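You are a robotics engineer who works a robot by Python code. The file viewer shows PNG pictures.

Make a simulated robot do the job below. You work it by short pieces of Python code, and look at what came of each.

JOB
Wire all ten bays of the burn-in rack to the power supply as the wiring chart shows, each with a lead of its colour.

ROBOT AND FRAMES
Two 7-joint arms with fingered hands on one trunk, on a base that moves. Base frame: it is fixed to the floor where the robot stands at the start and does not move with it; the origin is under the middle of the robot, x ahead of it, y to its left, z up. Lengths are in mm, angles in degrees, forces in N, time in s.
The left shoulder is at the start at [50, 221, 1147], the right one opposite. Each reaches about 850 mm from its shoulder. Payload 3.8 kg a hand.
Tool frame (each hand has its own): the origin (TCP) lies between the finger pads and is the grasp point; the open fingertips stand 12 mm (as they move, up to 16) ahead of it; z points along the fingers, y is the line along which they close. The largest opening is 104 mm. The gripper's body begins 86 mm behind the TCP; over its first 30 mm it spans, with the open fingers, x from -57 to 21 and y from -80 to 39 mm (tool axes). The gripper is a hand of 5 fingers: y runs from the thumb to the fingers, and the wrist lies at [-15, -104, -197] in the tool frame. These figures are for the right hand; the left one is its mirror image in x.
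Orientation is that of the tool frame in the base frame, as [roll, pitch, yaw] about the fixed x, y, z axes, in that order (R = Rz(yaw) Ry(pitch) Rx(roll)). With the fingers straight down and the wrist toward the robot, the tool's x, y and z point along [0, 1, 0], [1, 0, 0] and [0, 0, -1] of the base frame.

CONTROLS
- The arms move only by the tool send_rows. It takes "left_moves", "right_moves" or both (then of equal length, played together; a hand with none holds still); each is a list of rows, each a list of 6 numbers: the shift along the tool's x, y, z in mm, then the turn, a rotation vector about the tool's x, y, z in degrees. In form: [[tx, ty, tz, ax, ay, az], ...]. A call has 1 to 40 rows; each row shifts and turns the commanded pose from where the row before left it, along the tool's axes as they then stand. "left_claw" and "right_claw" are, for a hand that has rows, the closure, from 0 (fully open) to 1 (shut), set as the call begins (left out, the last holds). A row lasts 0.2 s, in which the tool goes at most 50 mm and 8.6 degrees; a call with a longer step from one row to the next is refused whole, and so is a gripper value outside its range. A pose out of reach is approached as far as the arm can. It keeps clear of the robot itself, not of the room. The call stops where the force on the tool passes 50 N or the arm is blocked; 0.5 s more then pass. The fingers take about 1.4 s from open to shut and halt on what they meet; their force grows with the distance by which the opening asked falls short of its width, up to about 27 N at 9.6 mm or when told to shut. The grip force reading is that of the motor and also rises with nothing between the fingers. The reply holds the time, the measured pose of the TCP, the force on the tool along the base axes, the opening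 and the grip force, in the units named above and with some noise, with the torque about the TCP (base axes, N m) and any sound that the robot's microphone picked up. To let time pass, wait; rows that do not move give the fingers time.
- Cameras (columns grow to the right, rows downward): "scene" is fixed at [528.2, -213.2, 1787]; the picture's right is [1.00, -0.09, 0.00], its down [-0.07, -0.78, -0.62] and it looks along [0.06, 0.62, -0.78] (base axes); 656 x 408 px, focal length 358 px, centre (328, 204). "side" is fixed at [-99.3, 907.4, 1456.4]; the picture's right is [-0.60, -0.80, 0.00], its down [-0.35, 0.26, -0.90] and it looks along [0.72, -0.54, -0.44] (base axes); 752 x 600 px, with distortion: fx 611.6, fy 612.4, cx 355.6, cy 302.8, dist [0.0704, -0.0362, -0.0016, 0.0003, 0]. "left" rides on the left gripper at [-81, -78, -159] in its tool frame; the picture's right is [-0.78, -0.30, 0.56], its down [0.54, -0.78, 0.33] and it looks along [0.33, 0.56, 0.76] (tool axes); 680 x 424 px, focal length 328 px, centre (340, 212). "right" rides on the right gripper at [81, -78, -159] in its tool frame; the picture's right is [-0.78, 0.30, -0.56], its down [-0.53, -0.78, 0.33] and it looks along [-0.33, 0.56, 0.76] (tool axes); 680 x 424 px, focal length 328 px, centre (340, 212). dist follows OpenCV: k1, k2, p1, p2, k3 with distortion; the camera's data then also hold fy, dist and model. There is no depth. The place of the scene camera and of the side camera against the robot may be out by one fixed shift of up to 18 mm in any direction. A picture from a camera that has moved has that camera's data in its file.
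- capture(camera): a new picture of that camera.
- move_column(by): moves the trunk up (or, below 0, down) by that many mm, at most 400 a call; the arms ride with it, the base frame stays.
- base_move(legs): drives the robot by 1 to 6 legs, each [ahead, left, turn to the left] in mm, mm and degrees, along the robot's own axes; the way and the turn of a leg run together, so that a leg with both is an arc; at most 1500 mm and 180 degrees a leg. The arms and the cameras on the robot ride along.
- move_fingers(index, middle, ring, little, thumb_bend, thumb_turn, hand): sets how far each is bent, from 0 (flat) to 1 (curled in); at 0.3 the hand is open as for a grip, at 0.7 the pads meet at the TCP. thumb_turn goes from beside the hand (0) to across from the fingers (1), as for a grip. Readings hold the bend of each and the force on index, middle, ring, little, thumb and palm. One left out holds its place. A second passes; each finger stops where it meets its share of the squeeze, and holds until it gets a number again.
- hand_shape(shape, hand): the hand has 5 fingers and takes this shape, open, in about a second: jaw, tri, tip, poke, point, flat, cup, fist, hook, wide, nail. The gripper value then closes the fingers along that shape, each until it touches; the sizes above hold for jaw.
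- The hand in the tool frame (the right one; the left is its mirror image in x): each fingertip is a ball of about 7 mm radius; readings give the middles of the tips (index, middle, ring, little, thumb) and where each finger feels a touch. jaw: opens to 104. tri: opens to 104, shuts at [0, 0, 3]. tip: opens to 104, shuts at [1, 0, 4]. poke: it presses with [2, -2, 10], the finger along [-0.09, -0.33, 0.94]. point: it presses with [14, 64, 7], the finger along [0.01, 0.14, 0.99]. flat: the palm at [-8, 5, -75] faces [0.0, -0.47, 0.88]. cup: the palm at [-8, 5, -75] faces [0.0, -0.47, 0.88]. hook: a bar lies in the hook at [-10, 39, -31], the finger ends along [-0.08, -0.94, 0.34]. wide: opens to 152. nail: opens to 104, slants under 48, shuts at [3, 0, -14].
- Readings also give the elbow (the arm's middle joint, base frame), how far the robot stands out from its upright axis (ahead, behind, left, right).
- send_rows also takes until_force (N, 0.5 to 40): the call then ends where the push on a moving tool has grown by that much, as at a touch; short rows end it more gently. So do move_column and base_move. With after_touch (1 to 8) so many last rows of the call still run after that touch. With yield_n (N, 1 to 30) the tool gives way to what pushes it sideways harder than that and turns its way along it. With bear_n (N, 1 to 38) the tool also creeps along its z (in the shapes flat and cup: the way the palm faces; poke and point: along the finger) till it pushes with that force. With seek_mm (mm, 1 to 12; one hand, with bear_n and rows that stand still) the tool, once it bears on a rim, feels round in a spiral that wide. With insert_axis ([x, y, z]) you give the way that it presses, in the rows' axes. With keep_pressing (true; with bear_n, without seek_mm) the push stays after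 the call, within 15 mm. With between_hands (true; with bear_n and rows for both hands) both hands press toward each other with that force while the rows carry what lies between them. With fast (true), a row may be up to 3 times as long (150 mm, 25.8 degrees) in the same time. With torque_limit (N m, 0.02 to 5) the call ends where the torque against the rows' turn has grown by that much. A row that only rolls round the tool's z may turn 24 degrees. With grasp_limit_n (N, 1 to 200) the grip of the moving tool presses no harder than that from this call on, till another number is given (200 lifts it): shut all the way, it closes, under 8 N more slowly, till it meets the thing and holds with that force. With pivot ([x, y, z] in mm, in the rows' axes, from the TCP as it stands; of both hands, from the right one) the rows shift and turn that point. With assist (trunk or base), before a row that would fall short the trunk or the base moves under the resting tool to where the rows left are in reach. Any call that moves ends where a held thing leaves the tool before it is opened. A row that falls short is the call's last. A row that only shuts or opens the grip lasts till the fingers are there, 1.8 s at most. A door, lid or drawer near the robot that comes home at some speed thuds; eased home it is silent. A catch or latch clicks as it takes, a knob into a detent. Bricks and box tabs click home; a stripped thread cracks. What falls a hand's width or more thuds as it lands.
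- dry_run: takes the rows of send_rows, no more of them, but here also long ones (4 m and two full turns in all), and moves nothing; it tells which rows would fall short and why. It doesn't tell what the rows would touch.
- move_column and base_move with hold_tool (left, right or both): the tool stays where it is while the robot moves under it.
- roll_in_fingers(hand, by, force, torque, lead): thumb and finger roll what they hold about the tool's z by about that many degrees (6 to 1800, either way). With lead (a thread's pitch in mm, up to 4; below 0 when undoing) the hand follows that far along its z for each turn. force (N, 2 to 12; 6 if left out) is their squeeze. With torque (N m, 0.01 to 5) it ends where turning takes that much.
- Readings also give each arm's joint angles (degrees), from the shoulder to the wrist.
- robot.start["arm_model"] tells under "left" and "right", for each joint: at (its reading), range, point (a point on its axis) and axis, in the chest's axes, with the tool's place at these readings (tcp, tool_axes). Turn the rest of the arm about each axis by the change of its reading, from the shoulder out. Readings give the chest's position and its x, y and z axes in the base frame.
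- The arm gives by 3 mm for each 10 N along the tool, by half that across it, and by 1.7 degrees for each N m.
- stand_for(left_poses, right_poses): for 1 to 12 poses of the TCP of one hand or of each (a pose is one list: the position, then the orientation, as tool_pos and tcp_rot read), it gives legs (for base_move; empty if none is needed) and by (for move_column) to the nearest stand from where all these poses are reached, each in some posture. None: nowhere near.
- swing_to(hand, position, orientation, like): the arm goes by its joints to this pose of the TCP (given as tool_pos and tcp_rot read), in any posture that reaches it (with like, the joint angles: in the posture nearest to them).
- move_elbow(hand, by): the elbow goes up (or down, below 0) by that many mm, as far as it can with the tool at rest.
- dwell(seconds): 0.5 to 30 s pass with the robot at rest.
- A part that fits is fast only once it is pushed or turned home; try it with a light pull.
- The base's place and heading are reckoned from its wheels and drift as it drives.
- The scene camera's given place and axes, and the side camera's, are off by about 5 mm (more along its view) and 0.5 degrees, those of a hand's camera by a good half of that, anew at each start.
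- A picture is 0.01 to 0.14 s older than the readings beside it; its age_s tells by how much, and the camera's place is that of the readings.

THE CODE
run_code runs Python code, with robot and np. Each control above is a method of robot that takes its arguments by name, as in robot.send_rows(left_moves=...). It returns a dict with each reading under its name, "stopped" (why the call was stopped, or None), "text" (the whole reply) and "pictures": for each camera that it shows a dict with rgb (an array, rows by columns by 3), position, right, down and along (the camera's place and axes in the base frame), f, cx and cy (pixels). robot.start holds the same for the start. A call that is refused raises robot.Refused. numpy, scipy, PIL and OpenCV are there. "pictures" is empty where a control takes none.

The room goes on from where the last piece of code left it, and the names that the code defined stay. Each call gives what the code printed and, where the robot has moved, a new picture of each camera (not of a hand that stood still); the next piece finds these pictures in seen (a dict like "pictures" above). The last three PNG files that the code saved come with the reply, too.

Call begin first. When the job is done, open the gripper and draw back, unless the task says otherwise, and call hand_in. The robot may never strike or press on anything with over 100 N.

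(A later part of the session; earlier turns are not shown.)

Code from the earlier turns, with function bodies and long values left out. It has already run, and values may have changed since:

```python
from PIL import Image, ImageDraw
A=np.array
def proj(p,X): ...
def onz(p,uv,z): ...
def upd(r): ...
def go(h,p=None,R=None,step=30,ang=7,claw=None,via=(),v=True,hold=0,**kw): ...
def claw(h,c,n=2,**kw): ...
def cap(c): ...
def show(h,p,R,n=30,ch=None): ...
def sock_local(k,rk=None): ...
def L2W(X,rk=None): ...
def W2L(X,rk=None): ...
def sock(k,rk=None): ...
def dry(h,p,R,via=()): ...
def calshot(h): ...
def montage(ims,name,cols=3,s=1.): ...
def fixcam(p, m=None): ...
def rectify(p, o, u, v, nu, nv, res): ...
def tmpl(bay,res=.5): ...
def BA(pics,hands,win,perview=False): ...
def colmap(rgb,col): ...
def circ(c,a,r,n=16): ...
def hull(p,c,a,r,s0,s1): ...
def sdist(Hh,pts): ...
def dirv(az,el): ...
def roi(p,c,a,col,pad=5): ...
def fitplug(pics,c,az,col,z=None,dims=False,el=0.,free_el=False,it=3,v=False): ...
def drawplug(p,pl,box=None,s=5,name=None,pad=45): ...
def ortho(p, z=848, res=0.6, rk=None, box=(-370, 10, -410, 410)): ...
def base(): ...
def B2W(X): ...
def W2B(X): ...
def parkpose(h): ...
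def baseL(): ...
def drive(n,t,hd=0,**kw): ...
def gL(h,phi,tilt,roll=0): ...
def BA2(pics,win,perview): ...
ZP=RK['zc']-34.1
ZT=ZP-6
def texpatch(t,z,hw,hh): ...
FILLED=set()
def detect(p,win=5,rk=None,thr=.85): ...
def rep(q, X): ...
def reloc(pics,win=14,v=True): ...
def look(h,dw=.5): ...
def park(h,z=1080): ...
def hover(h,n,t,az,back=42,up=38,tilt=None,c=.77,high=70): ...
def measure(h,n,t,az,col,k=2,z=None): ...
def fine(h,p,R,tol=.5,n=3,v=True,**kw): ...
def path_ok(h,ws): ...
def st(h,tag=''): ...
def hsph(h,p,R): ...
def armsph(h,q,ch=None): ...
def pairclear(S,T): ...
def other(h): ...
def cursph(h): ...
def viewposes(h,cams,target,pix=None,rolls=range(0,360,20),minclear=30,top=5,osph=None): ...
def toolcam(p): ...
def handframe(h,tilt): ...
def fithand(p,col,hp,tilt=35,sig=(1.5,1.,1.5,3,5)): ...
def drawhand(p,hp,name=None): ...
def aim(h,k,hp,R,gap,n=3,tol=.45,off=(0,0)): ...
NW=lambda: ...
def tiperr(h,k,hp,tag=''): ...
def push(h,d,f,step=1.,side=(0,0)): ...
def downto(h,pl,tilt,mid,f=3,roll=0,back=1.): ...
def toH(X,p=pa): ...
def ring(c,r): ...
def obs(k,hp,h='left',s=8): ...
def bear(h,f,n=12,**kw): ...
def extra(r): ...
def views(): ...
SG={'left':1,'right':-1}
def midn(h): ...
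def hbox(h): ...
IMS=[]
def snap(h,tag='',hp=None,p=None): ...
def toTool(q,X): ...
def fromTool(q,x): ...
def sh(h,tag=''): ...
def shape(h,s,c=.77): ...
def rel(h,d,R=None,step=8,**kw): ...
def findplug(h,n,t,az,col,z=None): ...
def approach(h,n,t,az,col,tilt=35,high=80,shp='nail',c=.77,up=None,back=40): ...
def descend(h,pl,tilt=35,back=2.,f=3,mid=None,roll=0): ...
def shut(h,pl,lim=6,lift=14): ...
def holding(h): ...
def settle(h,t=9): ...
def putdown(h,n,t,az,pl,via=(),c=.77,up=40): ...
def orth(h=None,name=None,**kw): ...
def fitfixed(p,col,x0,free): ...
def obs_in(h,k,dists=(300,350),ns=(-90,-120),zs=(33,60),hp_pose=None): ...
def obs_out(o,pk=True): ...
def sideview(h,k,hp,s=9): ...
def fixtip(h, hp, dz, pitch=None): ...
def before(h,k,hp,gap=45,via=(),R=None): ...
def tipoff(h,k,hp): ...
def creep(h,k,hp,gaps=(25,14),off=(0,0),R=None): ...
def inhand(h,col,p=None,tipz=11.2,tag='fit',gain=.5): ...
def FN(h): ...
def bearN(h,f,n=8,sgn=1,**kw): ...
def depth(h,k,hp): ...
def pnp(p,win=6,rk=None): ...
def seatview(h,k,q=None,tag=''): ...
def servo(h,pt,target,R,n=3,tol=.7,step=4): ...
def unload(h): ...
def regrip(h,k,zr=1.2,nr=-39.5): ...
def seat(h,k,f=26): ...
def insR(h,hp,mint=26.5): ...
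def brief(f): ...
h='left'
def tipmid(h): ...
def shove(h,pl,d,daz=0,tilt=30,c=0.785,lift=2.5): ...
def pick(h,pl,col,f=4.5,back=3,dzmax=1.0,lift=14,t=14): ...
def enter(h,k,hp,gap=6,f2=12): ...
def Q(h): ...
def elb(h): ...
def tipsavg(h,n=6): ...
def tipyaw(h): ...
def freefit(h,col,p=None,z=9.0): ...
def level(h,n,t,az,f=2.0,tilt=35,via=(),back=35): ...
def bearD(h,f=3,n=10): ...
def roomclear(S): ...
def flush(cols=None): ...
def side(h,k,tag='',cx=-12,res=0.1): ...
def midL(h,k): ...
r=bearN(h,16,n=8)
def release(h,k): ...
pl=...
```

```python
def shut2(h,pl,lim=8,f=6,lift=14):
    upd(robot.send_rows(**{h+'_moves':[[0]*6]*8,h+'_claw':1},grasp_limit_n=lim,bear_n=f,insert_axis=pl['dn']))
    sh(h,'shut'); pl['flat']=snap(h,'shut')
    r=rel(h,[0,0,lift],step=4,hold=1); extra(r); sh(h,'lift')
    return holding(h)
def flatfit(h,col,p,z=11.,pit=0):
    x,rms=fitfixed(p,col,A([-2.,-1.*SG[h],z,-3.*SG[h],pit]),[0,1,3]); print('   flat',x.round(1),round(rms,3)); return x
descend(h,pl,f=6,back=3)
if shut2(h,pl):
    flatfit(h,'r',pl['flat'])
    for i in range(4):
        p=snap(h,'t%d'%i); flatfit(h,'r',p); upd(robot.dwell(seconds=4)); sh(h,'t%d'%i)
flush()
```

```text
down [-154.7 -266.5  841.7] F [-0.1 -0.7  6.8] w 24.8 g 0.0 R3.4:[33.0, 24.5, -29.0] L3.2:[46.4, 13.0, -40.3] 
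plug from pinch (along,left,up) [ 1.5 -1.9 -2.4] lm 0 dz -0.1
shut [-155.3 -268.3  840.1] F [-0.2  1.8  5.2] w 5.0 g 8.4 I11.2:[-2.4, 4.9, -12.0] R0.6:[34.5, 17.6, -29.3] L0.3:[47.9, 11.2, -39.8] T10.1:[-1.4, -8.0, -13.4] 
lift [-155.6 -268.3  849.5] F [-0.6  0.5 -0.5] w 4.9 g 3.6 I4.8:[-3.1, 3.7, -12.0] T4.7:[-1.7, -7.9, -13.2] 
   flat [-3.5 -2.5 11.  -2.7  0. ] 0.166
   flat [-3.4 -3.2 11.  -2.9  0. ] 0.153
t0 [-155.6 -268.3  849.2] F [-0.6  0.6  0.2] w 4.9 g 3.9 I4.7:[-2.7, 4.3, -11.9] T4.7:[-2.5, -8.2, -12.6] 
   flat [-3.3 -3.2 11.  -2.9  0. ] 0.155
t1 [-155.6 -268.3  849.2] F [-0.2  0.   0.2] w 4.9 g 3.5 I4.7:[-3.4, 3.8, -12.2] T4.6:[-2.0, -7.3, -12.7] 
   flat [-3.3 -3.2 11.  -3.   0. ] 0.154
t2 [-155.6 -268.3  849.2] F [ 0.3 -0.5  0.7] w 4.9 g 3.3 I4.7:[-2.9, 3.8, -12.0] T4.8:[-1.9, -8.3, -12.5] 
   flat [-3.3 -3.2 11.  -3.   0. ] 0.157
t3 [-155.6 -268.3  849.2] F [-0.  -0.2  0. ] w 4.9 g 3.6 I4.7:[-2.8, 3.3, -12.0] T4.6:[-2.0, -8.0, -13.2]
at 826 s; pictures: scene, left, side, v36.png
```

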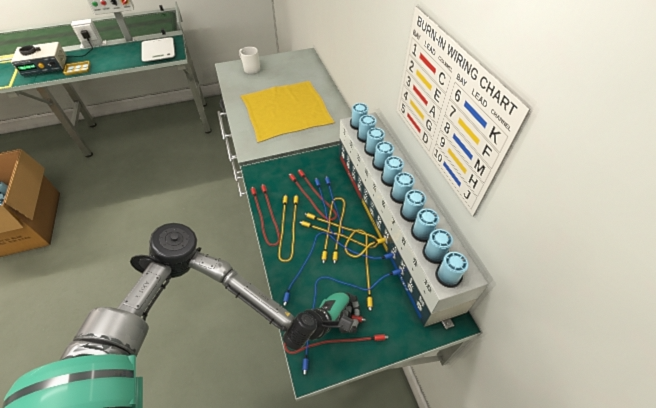

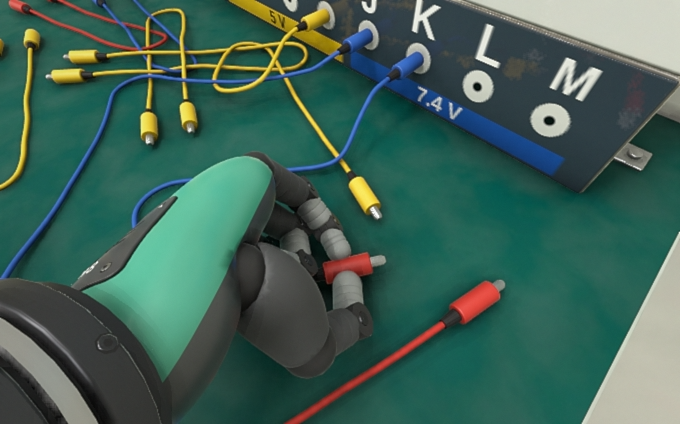

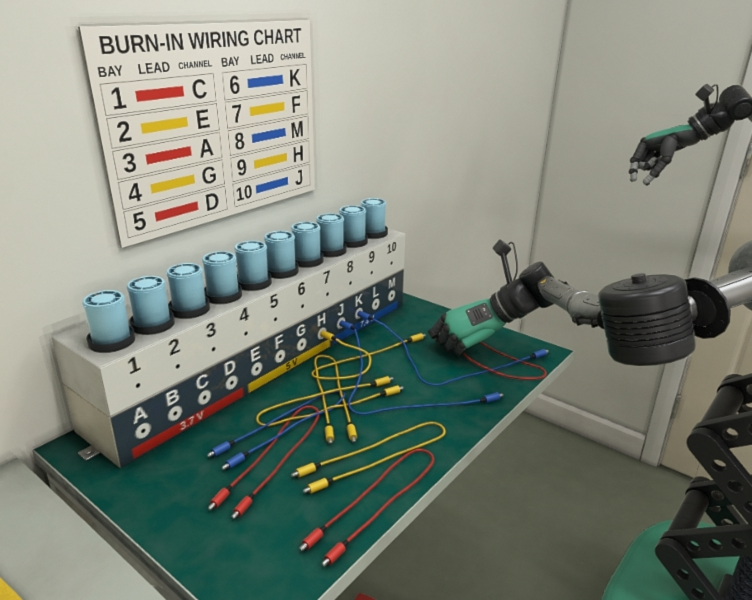

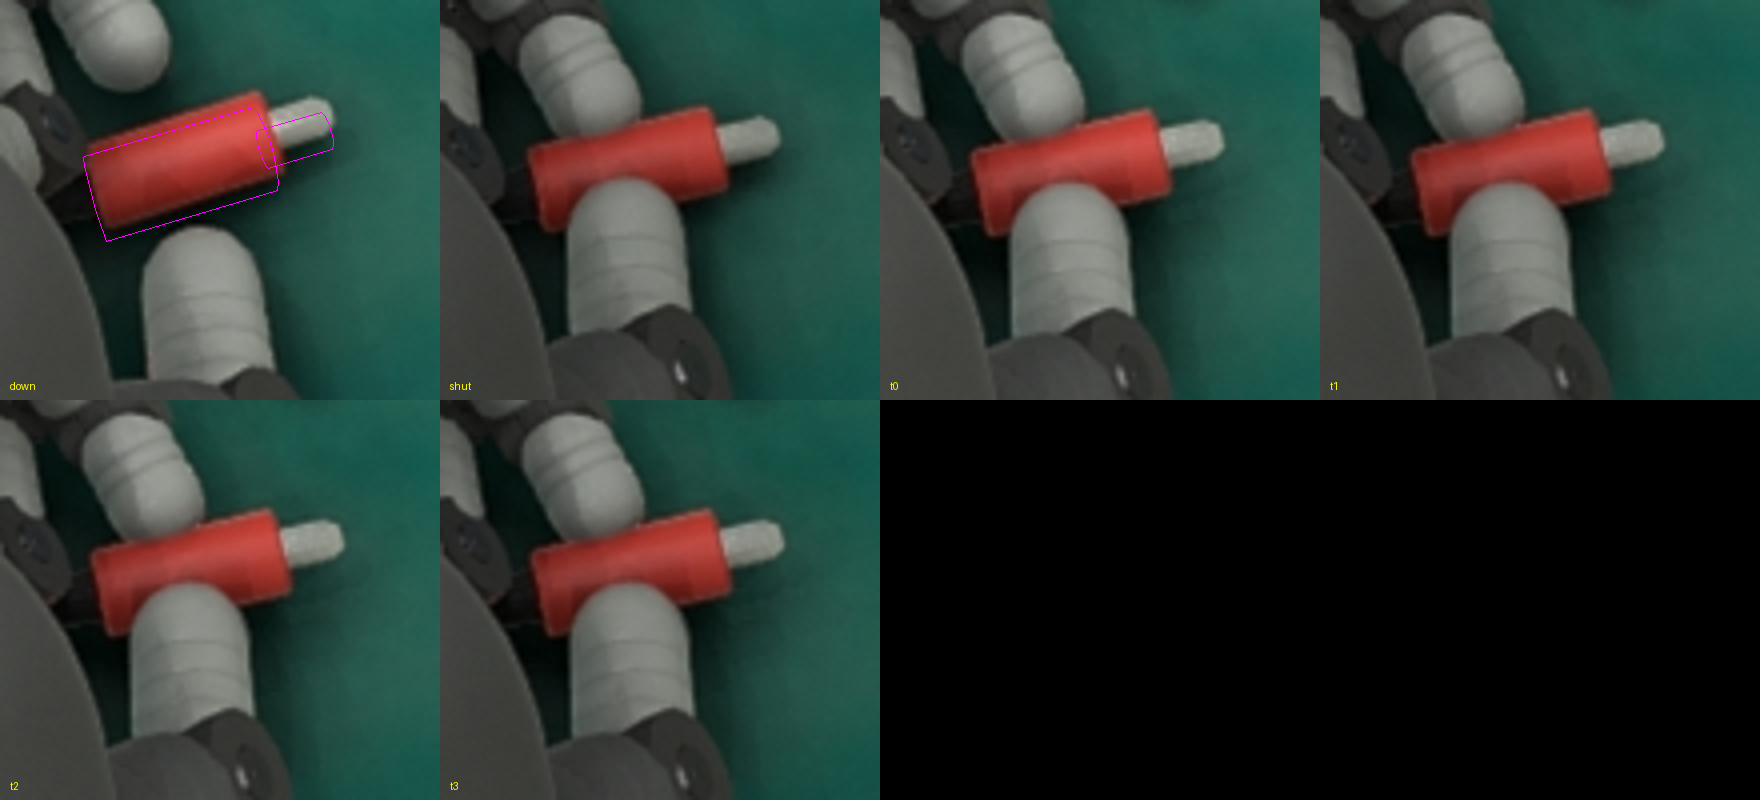

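```python
upd(robot.send_rows(left_moves=[[0]*6],grasp_limit_n=11))
R=gL(h,-30,35)
def scrop(cam,pt,half=60,s=4,tag=''):
    p=cap(cam); uv=proj(p,L2W(pt))
    im=Image.fromarray(p['rgb']).crop((int(uv[0])-half,int(uv[1])-half,int(uv[0])+half,int(uv[1])+half)).resize((2*half*s,2*half*s),Image.LANCZOS)
    ImageDraw.Draw(im).text((5,5),tag,fill=(255,255,0)); IMS.append(im)
for P in ([-150,-255,930],[-150,-235,1010],[-160,-225,1080]):
    if not path_ok(h,[(L2W(P),R)]): break
    r=go(h,L2W(P),R,step=10,ang=3,v=False,hold=1); extra(r); sh(h); scrop('side',[-250,-280,900],75,4,str(P))
    if not holding(h): break
print(Q(h))
flush()
```

```text
[-151.9 -255.   930.9] F [ 0.3 -0.8  0.3] w 5.0 g 4.6 I5.3:[-2.5, 2.8, -12.5] T5.4:[-2.8, -7.3, -14.1] 
 [-146.9 -234.  1010.8] F [-0.1 -0.2 -0.3] w 5.0 g 4.6 I5.0:[-3.2, 4.0, -12.9] T5.0:[-2.9, -7.8, -13.6] 
 [-161.9 -224.3 1079.2] F [-0.1  0.9  0.2] w 5.0 g 4.7 I5.0:[-2.4, 3.9, -11.7] T5.1:[-3.6, -7.2, -12.8] 
[100.  77. -77. 117.  54. -80. 113.]
at 834 s; pictures: scene, left, side, v37.png
```

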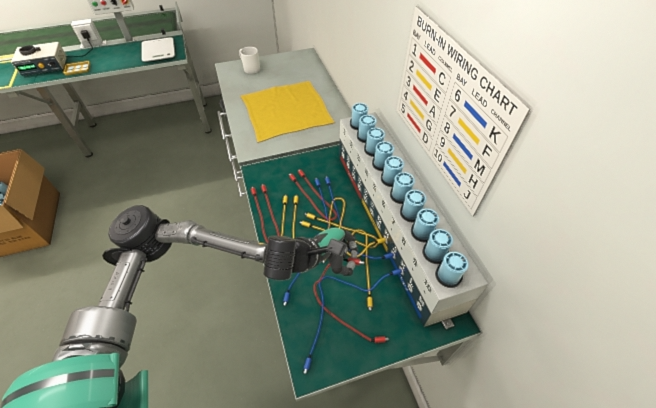

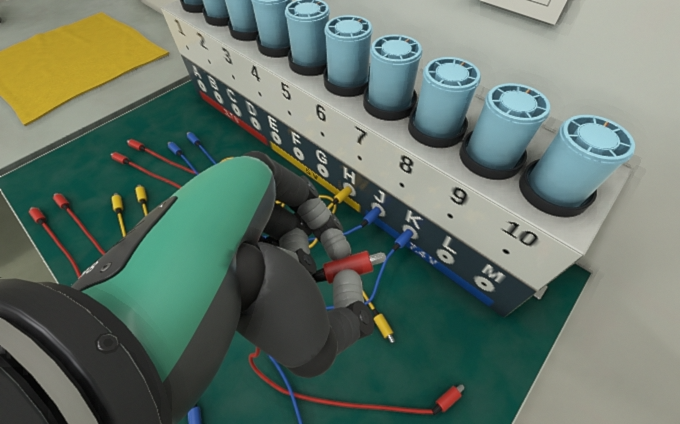

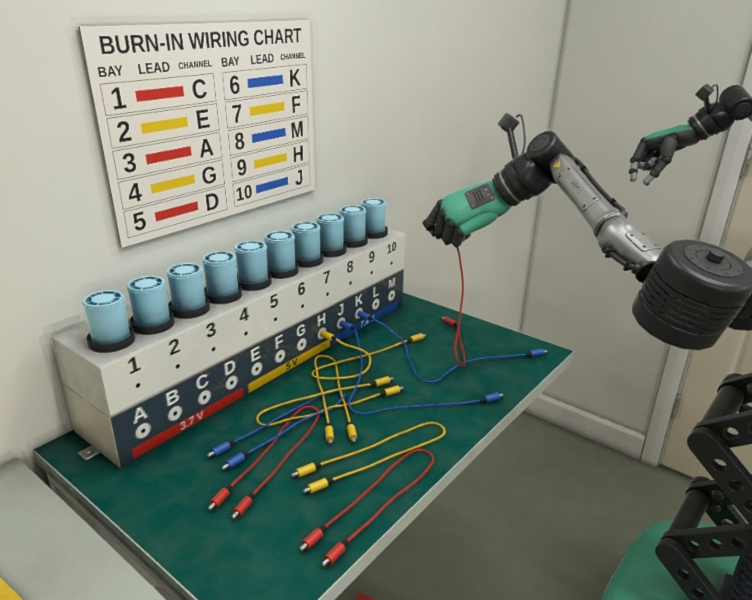

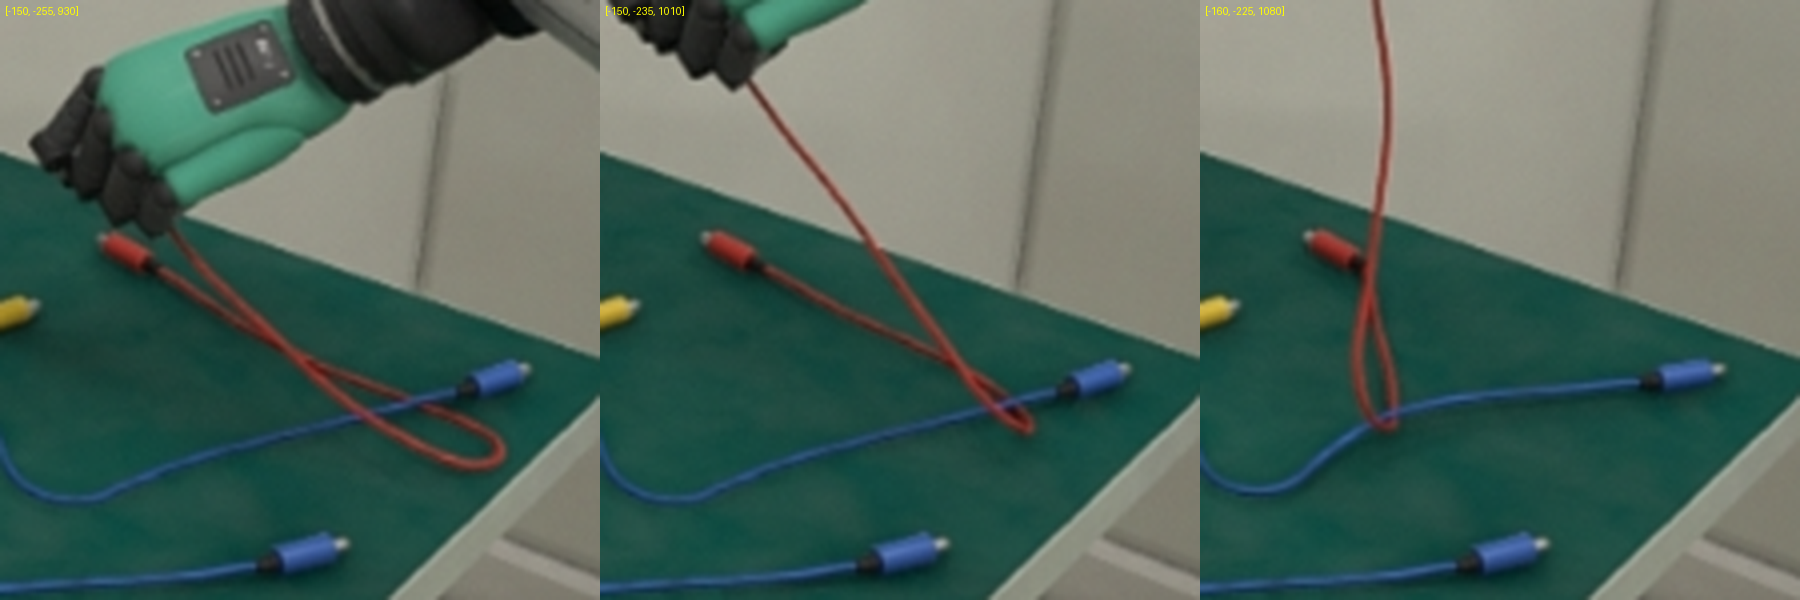

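```python
def stage(h,Ps,R,pt,half=90,s=3,step=10):
    for P in Ps:
        if not path_ok(h,[(L2W(P),R)]): return False
        r=go(h,L2W(P),R,step=step,ang=3,v=False,hold=1); extra(r); sh(h); scrop('side',pt,half,s,str(P))
        if not holding(h) or r['stopped']: return False
    return True
R=gL(h,-50,35)
stage(h,([-235,-215,1120],[-250,-215,1180],[-250,-215,1230]),R,[-230,-230,950])
print(Q(h),elb(h))
flush()
```

```text
[-233.4 -216.5 1120. ] F [-0.8 -0.3 -0.3] w 4.9 g 4.8 I4.8:[-2.5, 4.1, -11.9] T5.1:[-3.0, -6.8, -12.5] 
 [-250.7 -213.2 1180.9] F [ 0.4  0.7 -0.4] w 4.9 g 4.6 I4.7:[-2.7, 4.1, -12.3] T4.9:[-2.7, -6.6, -12.9] 
 [-250.2 -216.2 1228.3] F [ 0.4 -0.2  0.1] w 4.9 g 4.9 I4.7:[-3.2, 4.3, -11.9] T4.9:[-2.8, -7.4, -13.1] 
[112.  84. -61. 115.  82. -87.  81.] [-625.  -51. 1172.]
at 841 s; pictures: scene, left, side, v38.png
```

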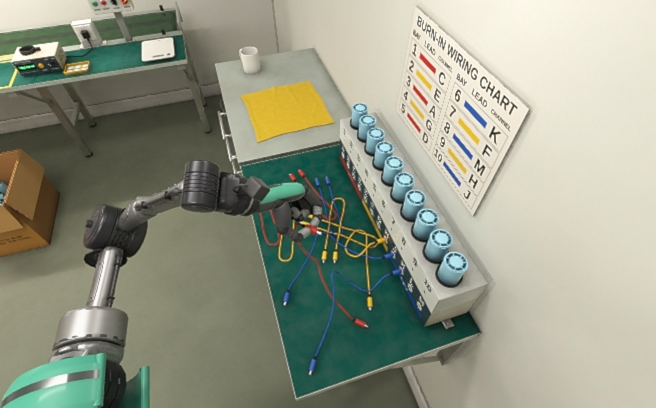

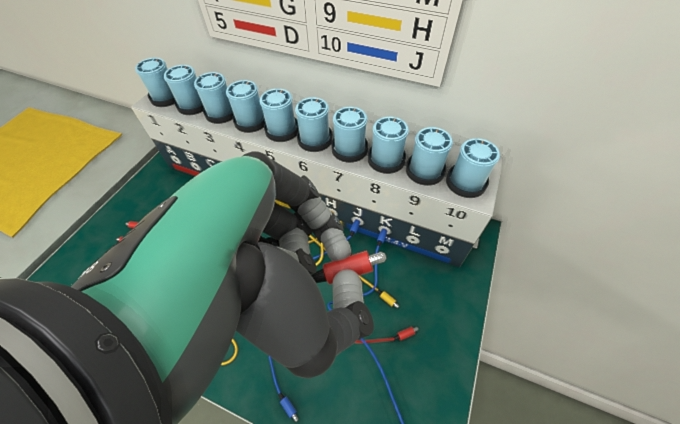

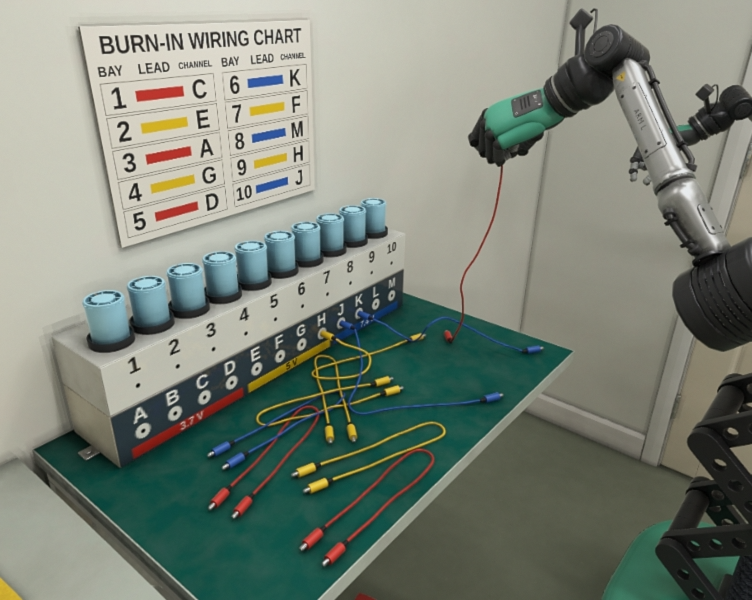

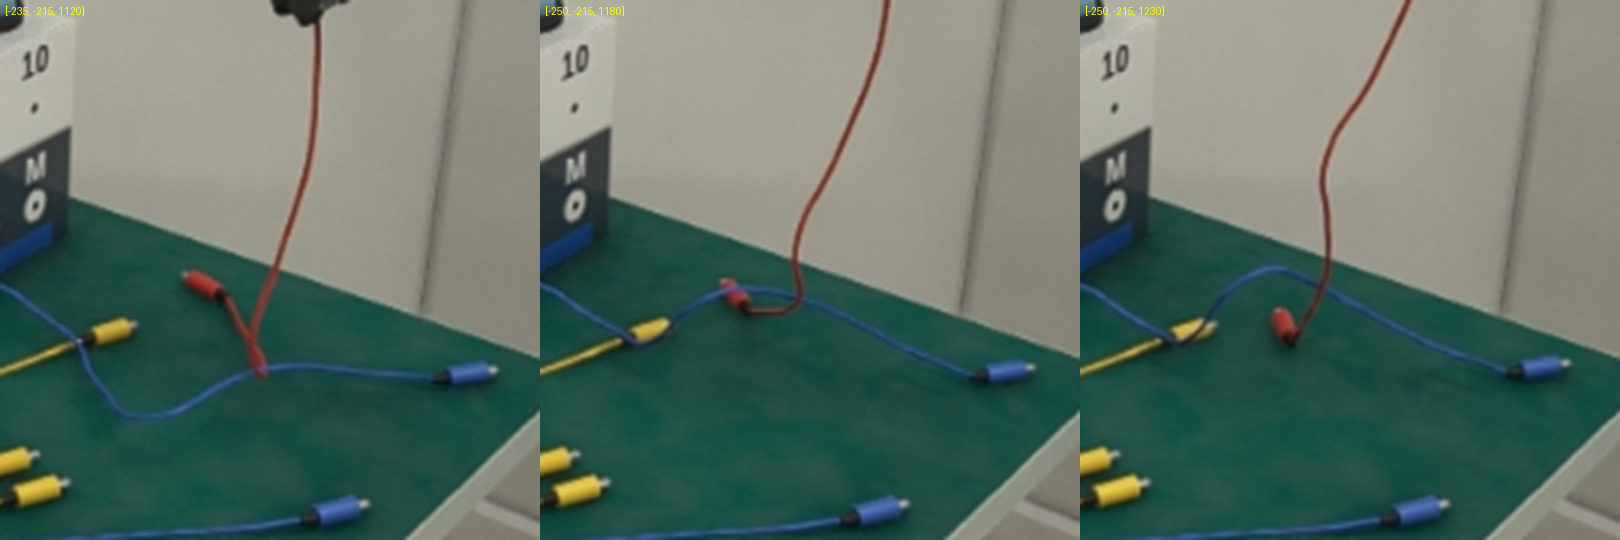

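```python
R=gL(h,-65,35)
ok=stage(h,([-285,-185,1265],[-290,-170,1305],[-280,-170,1350]),R,[-230,-230,950])
print(ok,Q(h),elb(h))
flush()
```

```text
[-285.8 -185.6 1267.3] F [0.  0.1 0.7] w 4.9 g 5.4 I4.6:[-3.6, 3.7, -11.7] T4.7:[-2.9, -6.8, -12.3] 
 [-289.9 -167.5 1303.4] F [ 0.4 -0.2  0.9] w 4.9 g 4.8 I4.6:[-3.2, 4.1, -10.4] T4.7:[-3.1, -7.7, -11.9] 
 [-279.9 -172.8 1350.6] F [-0.1 -0.4 -0.6] w 4.9 g 5.5 I4.6:[-3.1, 3.9, -11.1] T4.6:[-3.4, -7.8, -11.3] 
True [ 123.   71.  -52.   86.   90. -103.   55.] [-573.  -72. 1211.]
at 849 s; pictures: scene, left, side, v39.png
```

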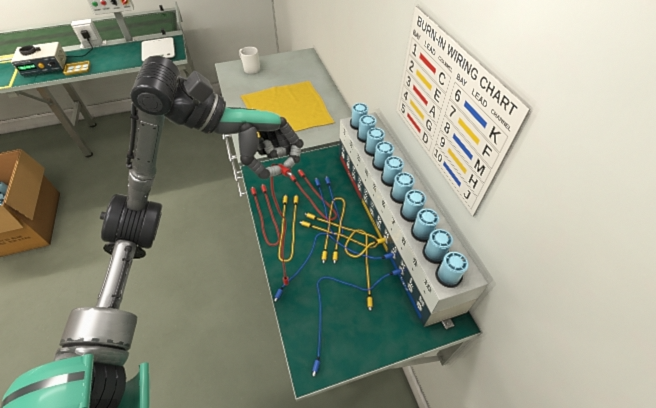

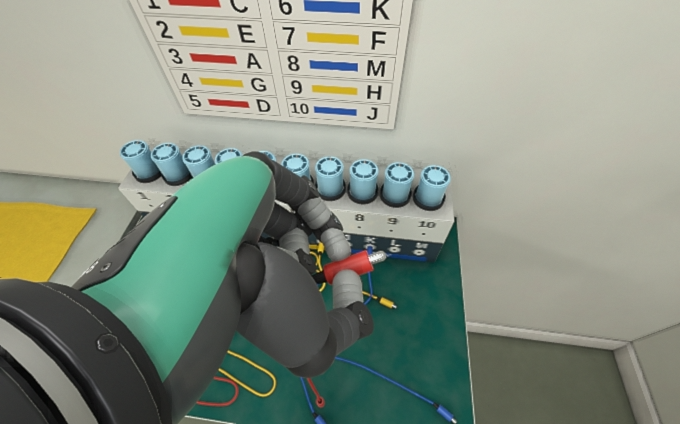

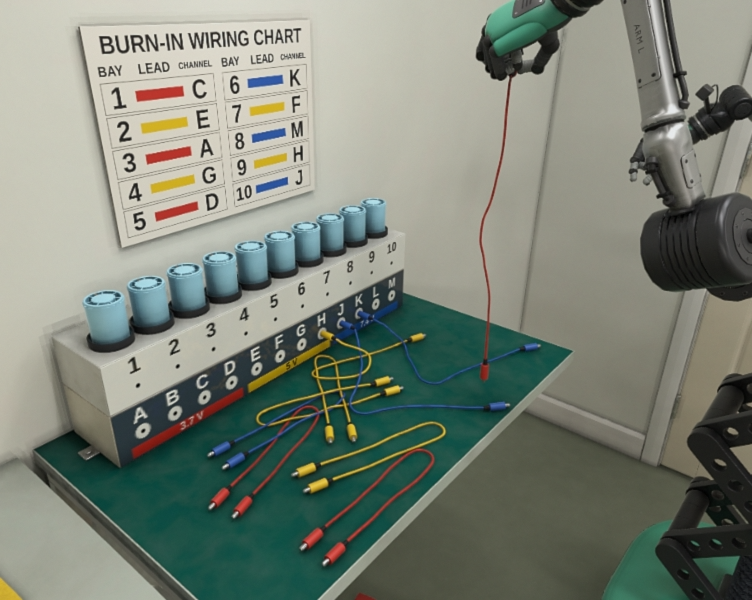

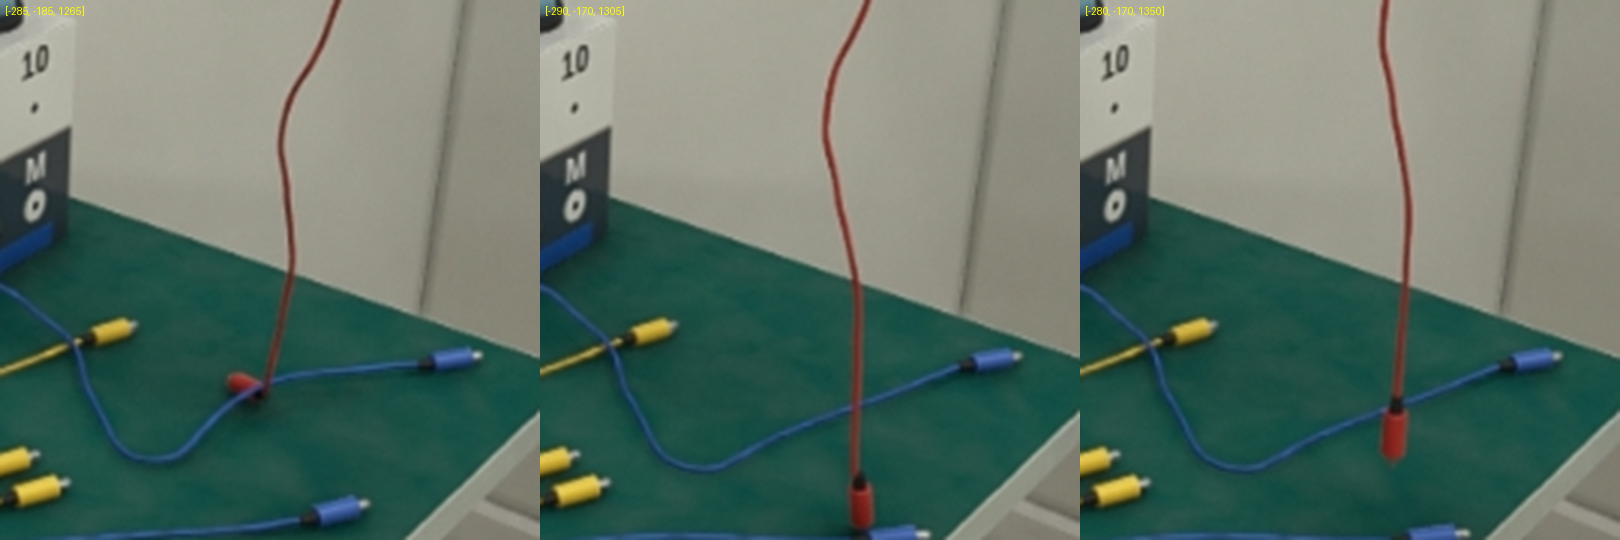

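```python
def sloc(cam,uv,z=ZP):
    p=cap(cam); 
    try: q=fixcam(p)
    except Exception: q=p
    return W2L(onz(q,uv,z)).round()
brief(fixcam)
scrop('side',[-320,-150,853],40,6,'a')
upd(robot.dwell(seconds=3))
scrop('side',[-320,-150,853],40,6,'b')
print(sloc('side',(497,405)),sloc('scene',(279,295)),sloc('side',(545,372),ZT),sloc('side',(311,539)),sloc('side',(333,554)))
flush()
```

```text
## fixcam (p, m=None)
m ?NOT_NONE MOUNT p 'cam' [] [] jump_forwa m ->m; camR p (1) ->R, R; Rot .from_rotvec m 3 6 binary_sli True ('degrees',) (2) .as_matrix (0) @ ->R2; dict p (1) ->q; A p 'position' [] (1) R, m None 3 binary_sli @ + q 'position' ->; R2 .T unpack_seq q 'right' ->; q 'down' ->; q 'along' ->; p, q 'raw' ->; q return_val
[-334. -150.  853.] [-337. -149.  853.] [-350. -306.  847.] [-285.  251.  853.] [-321.  251.  853.]
at 852 s; pictures: scene, side, v40.png
```

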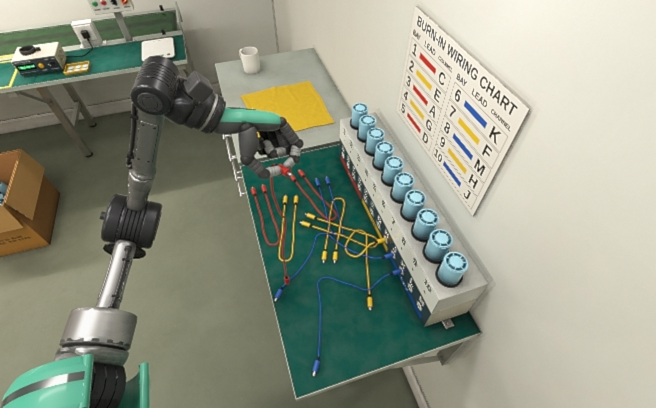

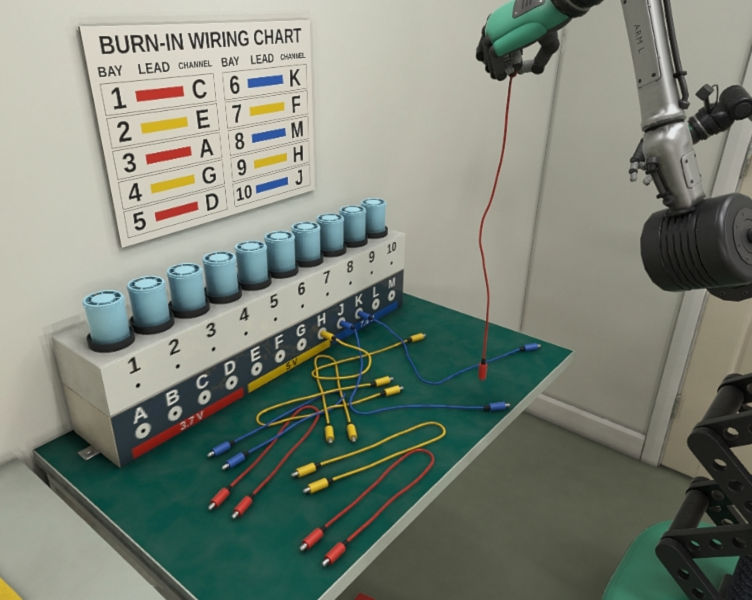

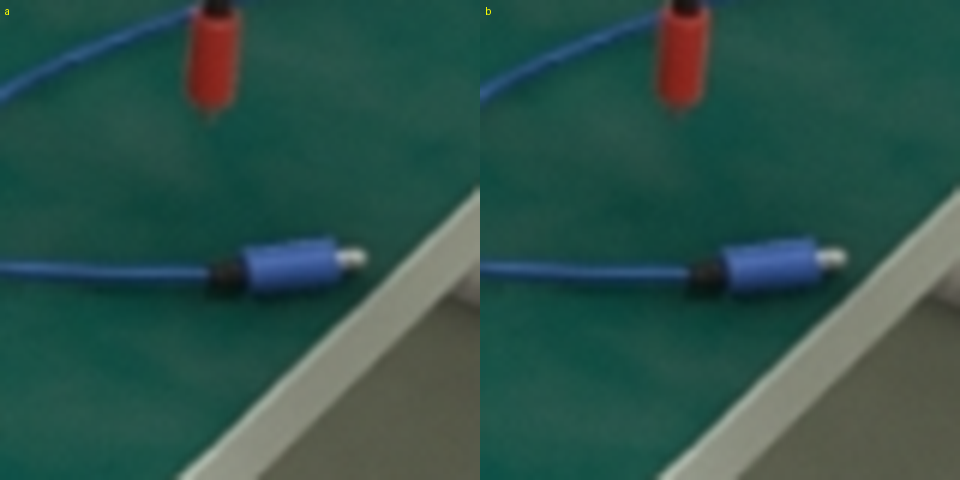

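```python
R=gL(h,-30,35)
P=L2W([-220,-170,1365])
if path_ok(h,[(P,R)]):
    go(h,P,R,step=8,ang=3,v=False)
    r=drive(-730,-40); extra(r); sh(h)
    reloc([look(h),look('right')])
    print(Q(h),elb(h),holding(h))
```

```text
base [-732.04  -53.77   -0.09] None
 [-229.2  339.3 1366.2] F [-0.9 -0.2 -0.7] w 4.7 g 5.1 I5.8:[-2.1, 4.7, -11.2] T5.4:[-2.8, -7.5, -10.9] 
reloc [14, 28] moved [-4.81  9.44  0.57] res 0.04
[ 130.   60.  -62.   85.   64. -110.   82.] [-536.  405. 1245.] True
at 860 s; pictures: scene, right, left, side
```

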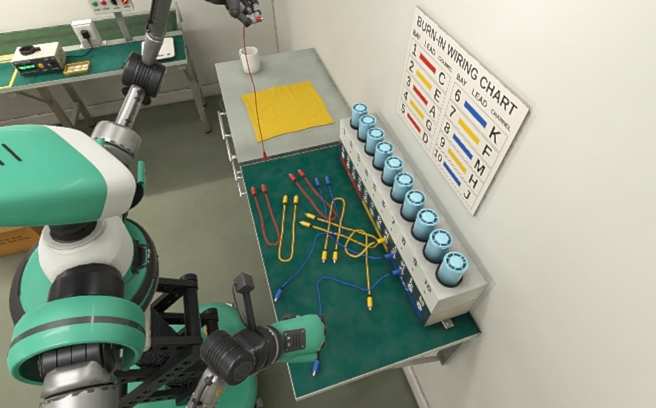

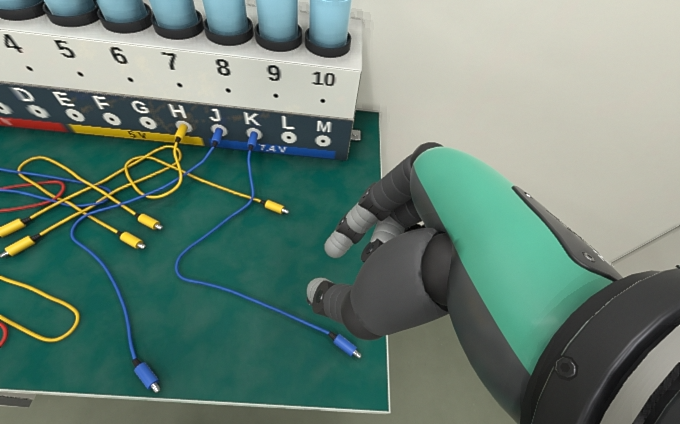

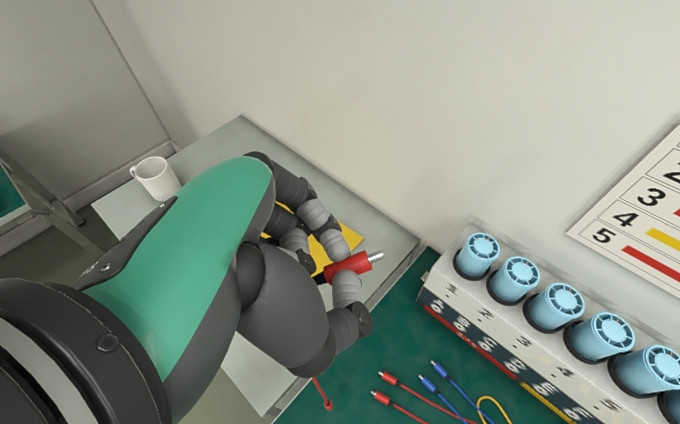

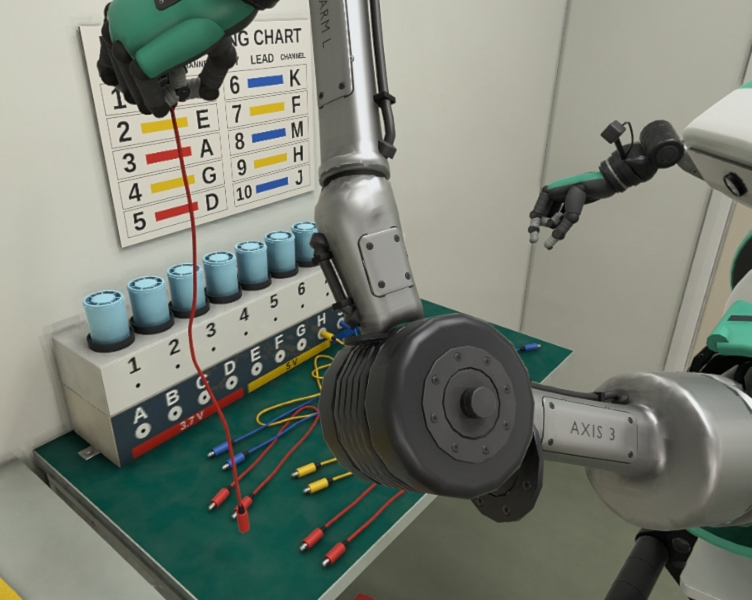

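```python
R=gL(h,-30,35); off=A([21,-12,0])
pts=[(-145,356,1345),(-145,356,1310)]
ws=[(L2W(A(p)+off),R) for p in pts]
pts2=[(-165,357,1292),(-200,358,1262),(-268,364,1198),(-315,355,1150),(-320,330,1112),(-275,328,1062)]
ws2=[(L2W(A(p)+off),R) for p in pts2]
if path_ok(h,ws+ws2):
    go(h,*ws[0],step=6,v=False); upd(robot.dwell(seconds=2)); scrop('side',[-180,330,900],100,3,'hang')
    go(h,*ws[1],step=6,v=False); scrop('side',[-180,330,900],100,3,'touch')
    r=go(h,*ws2[-1],via=ws2[:-1],step=10,v=False,hold=2); extra(r); sh(h); scrop('side',[-180,330,900],100,3,'laid')
    print(Q(h),elb(h))
flush()
```

```text
[-252.3  317.9 1060.9] F [ 0.2  0.5 -0.3] w 4.7 g 5.1 I5.9:[-2.2, 4.0, -10.9] T5.6:[-3.3, -6.8, -10.8] 
[ 96.  98. -73. 134.  58. -75. 110.] [-689.  457. 1150.]
at 878 s; pictures: scene, left, side, v41.png
```

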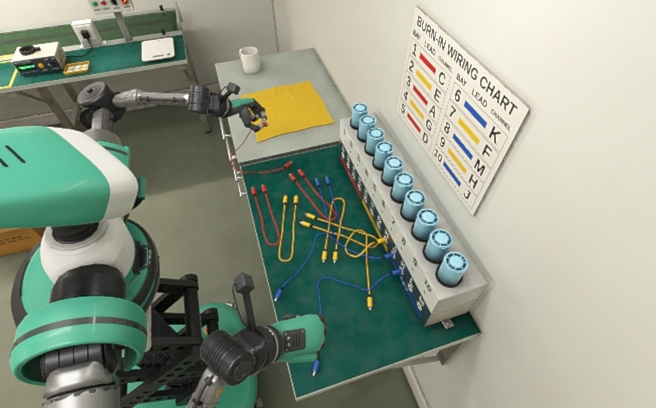

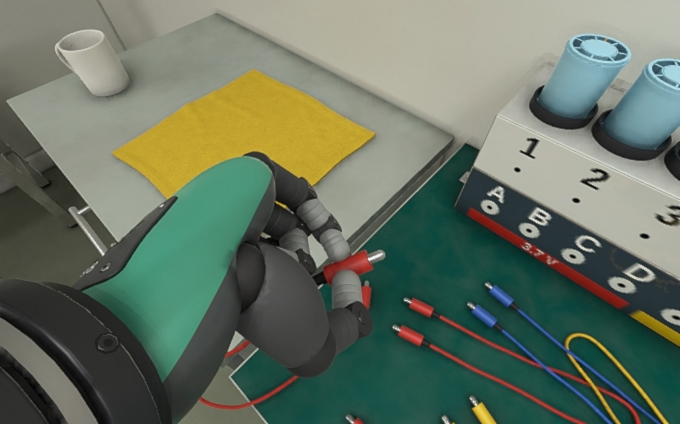

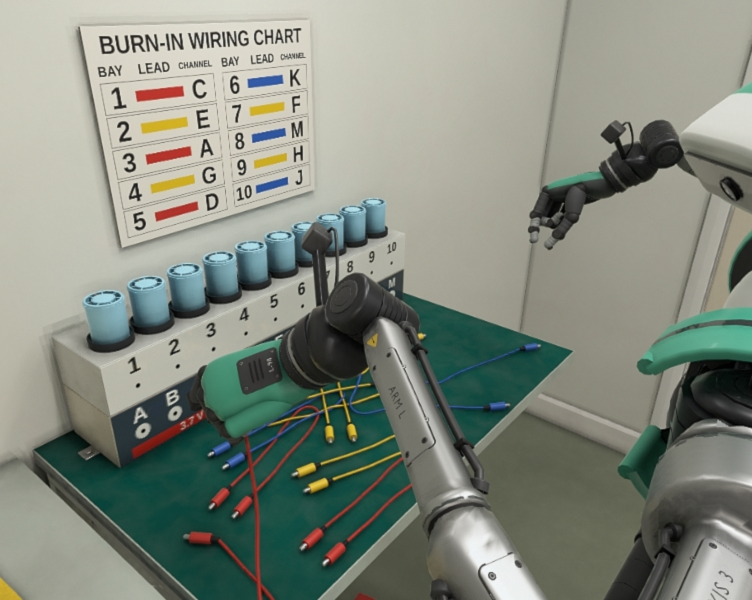

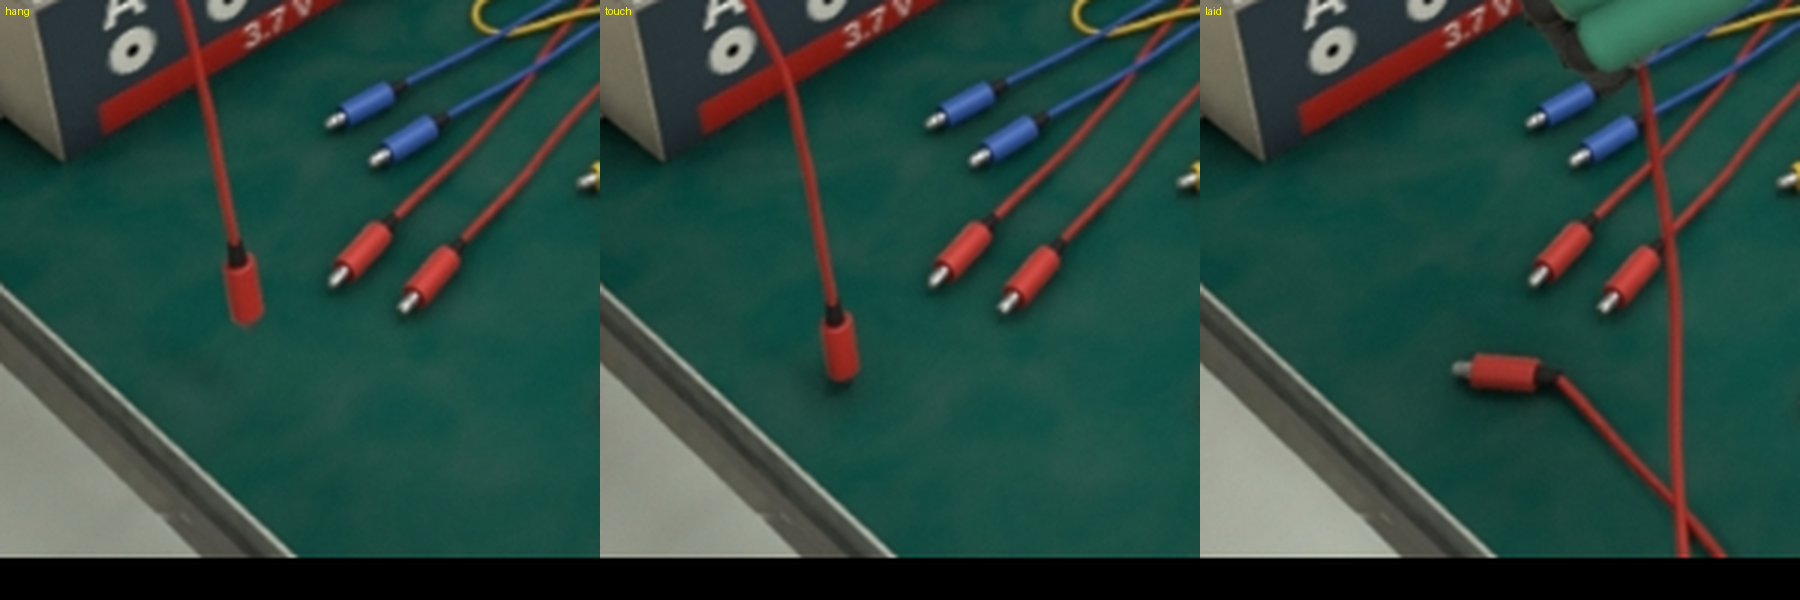

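```python
ws=[(L2W([-150,320,1010]),gL(h,-20,35)),(L2W([-100,315,930]),gL(h,-5,35))]
if path_ok(h,ws):
    r=go(h,*ws[-1],via=ws[:-1],step=10,v=False,hold=2); extra(r); sh(h)
    print(Q(h),elb(h))
    p=look(h); flatfit(h,'r',p); snap(h,'now',None,p)
    scrop('scene',[-200,330,850],60,6,'scene')
flush()
```

```text
[-101.3  313.8  930.9] F [0.  0.  0.9] w 4.6 g 4.4 I5.0:[-1.9, 3.6, -11.1] T4.7:[-2.9, -6.1, -10.7] 
[ 84.  60. -82.  98.  33. -85. 139.] [-507.  402. 1105.]
   flat [-3.  -3.5 11.   8.7  0. ] 0.105
at 887 s; pictures: scene, left, side, v42.png
```

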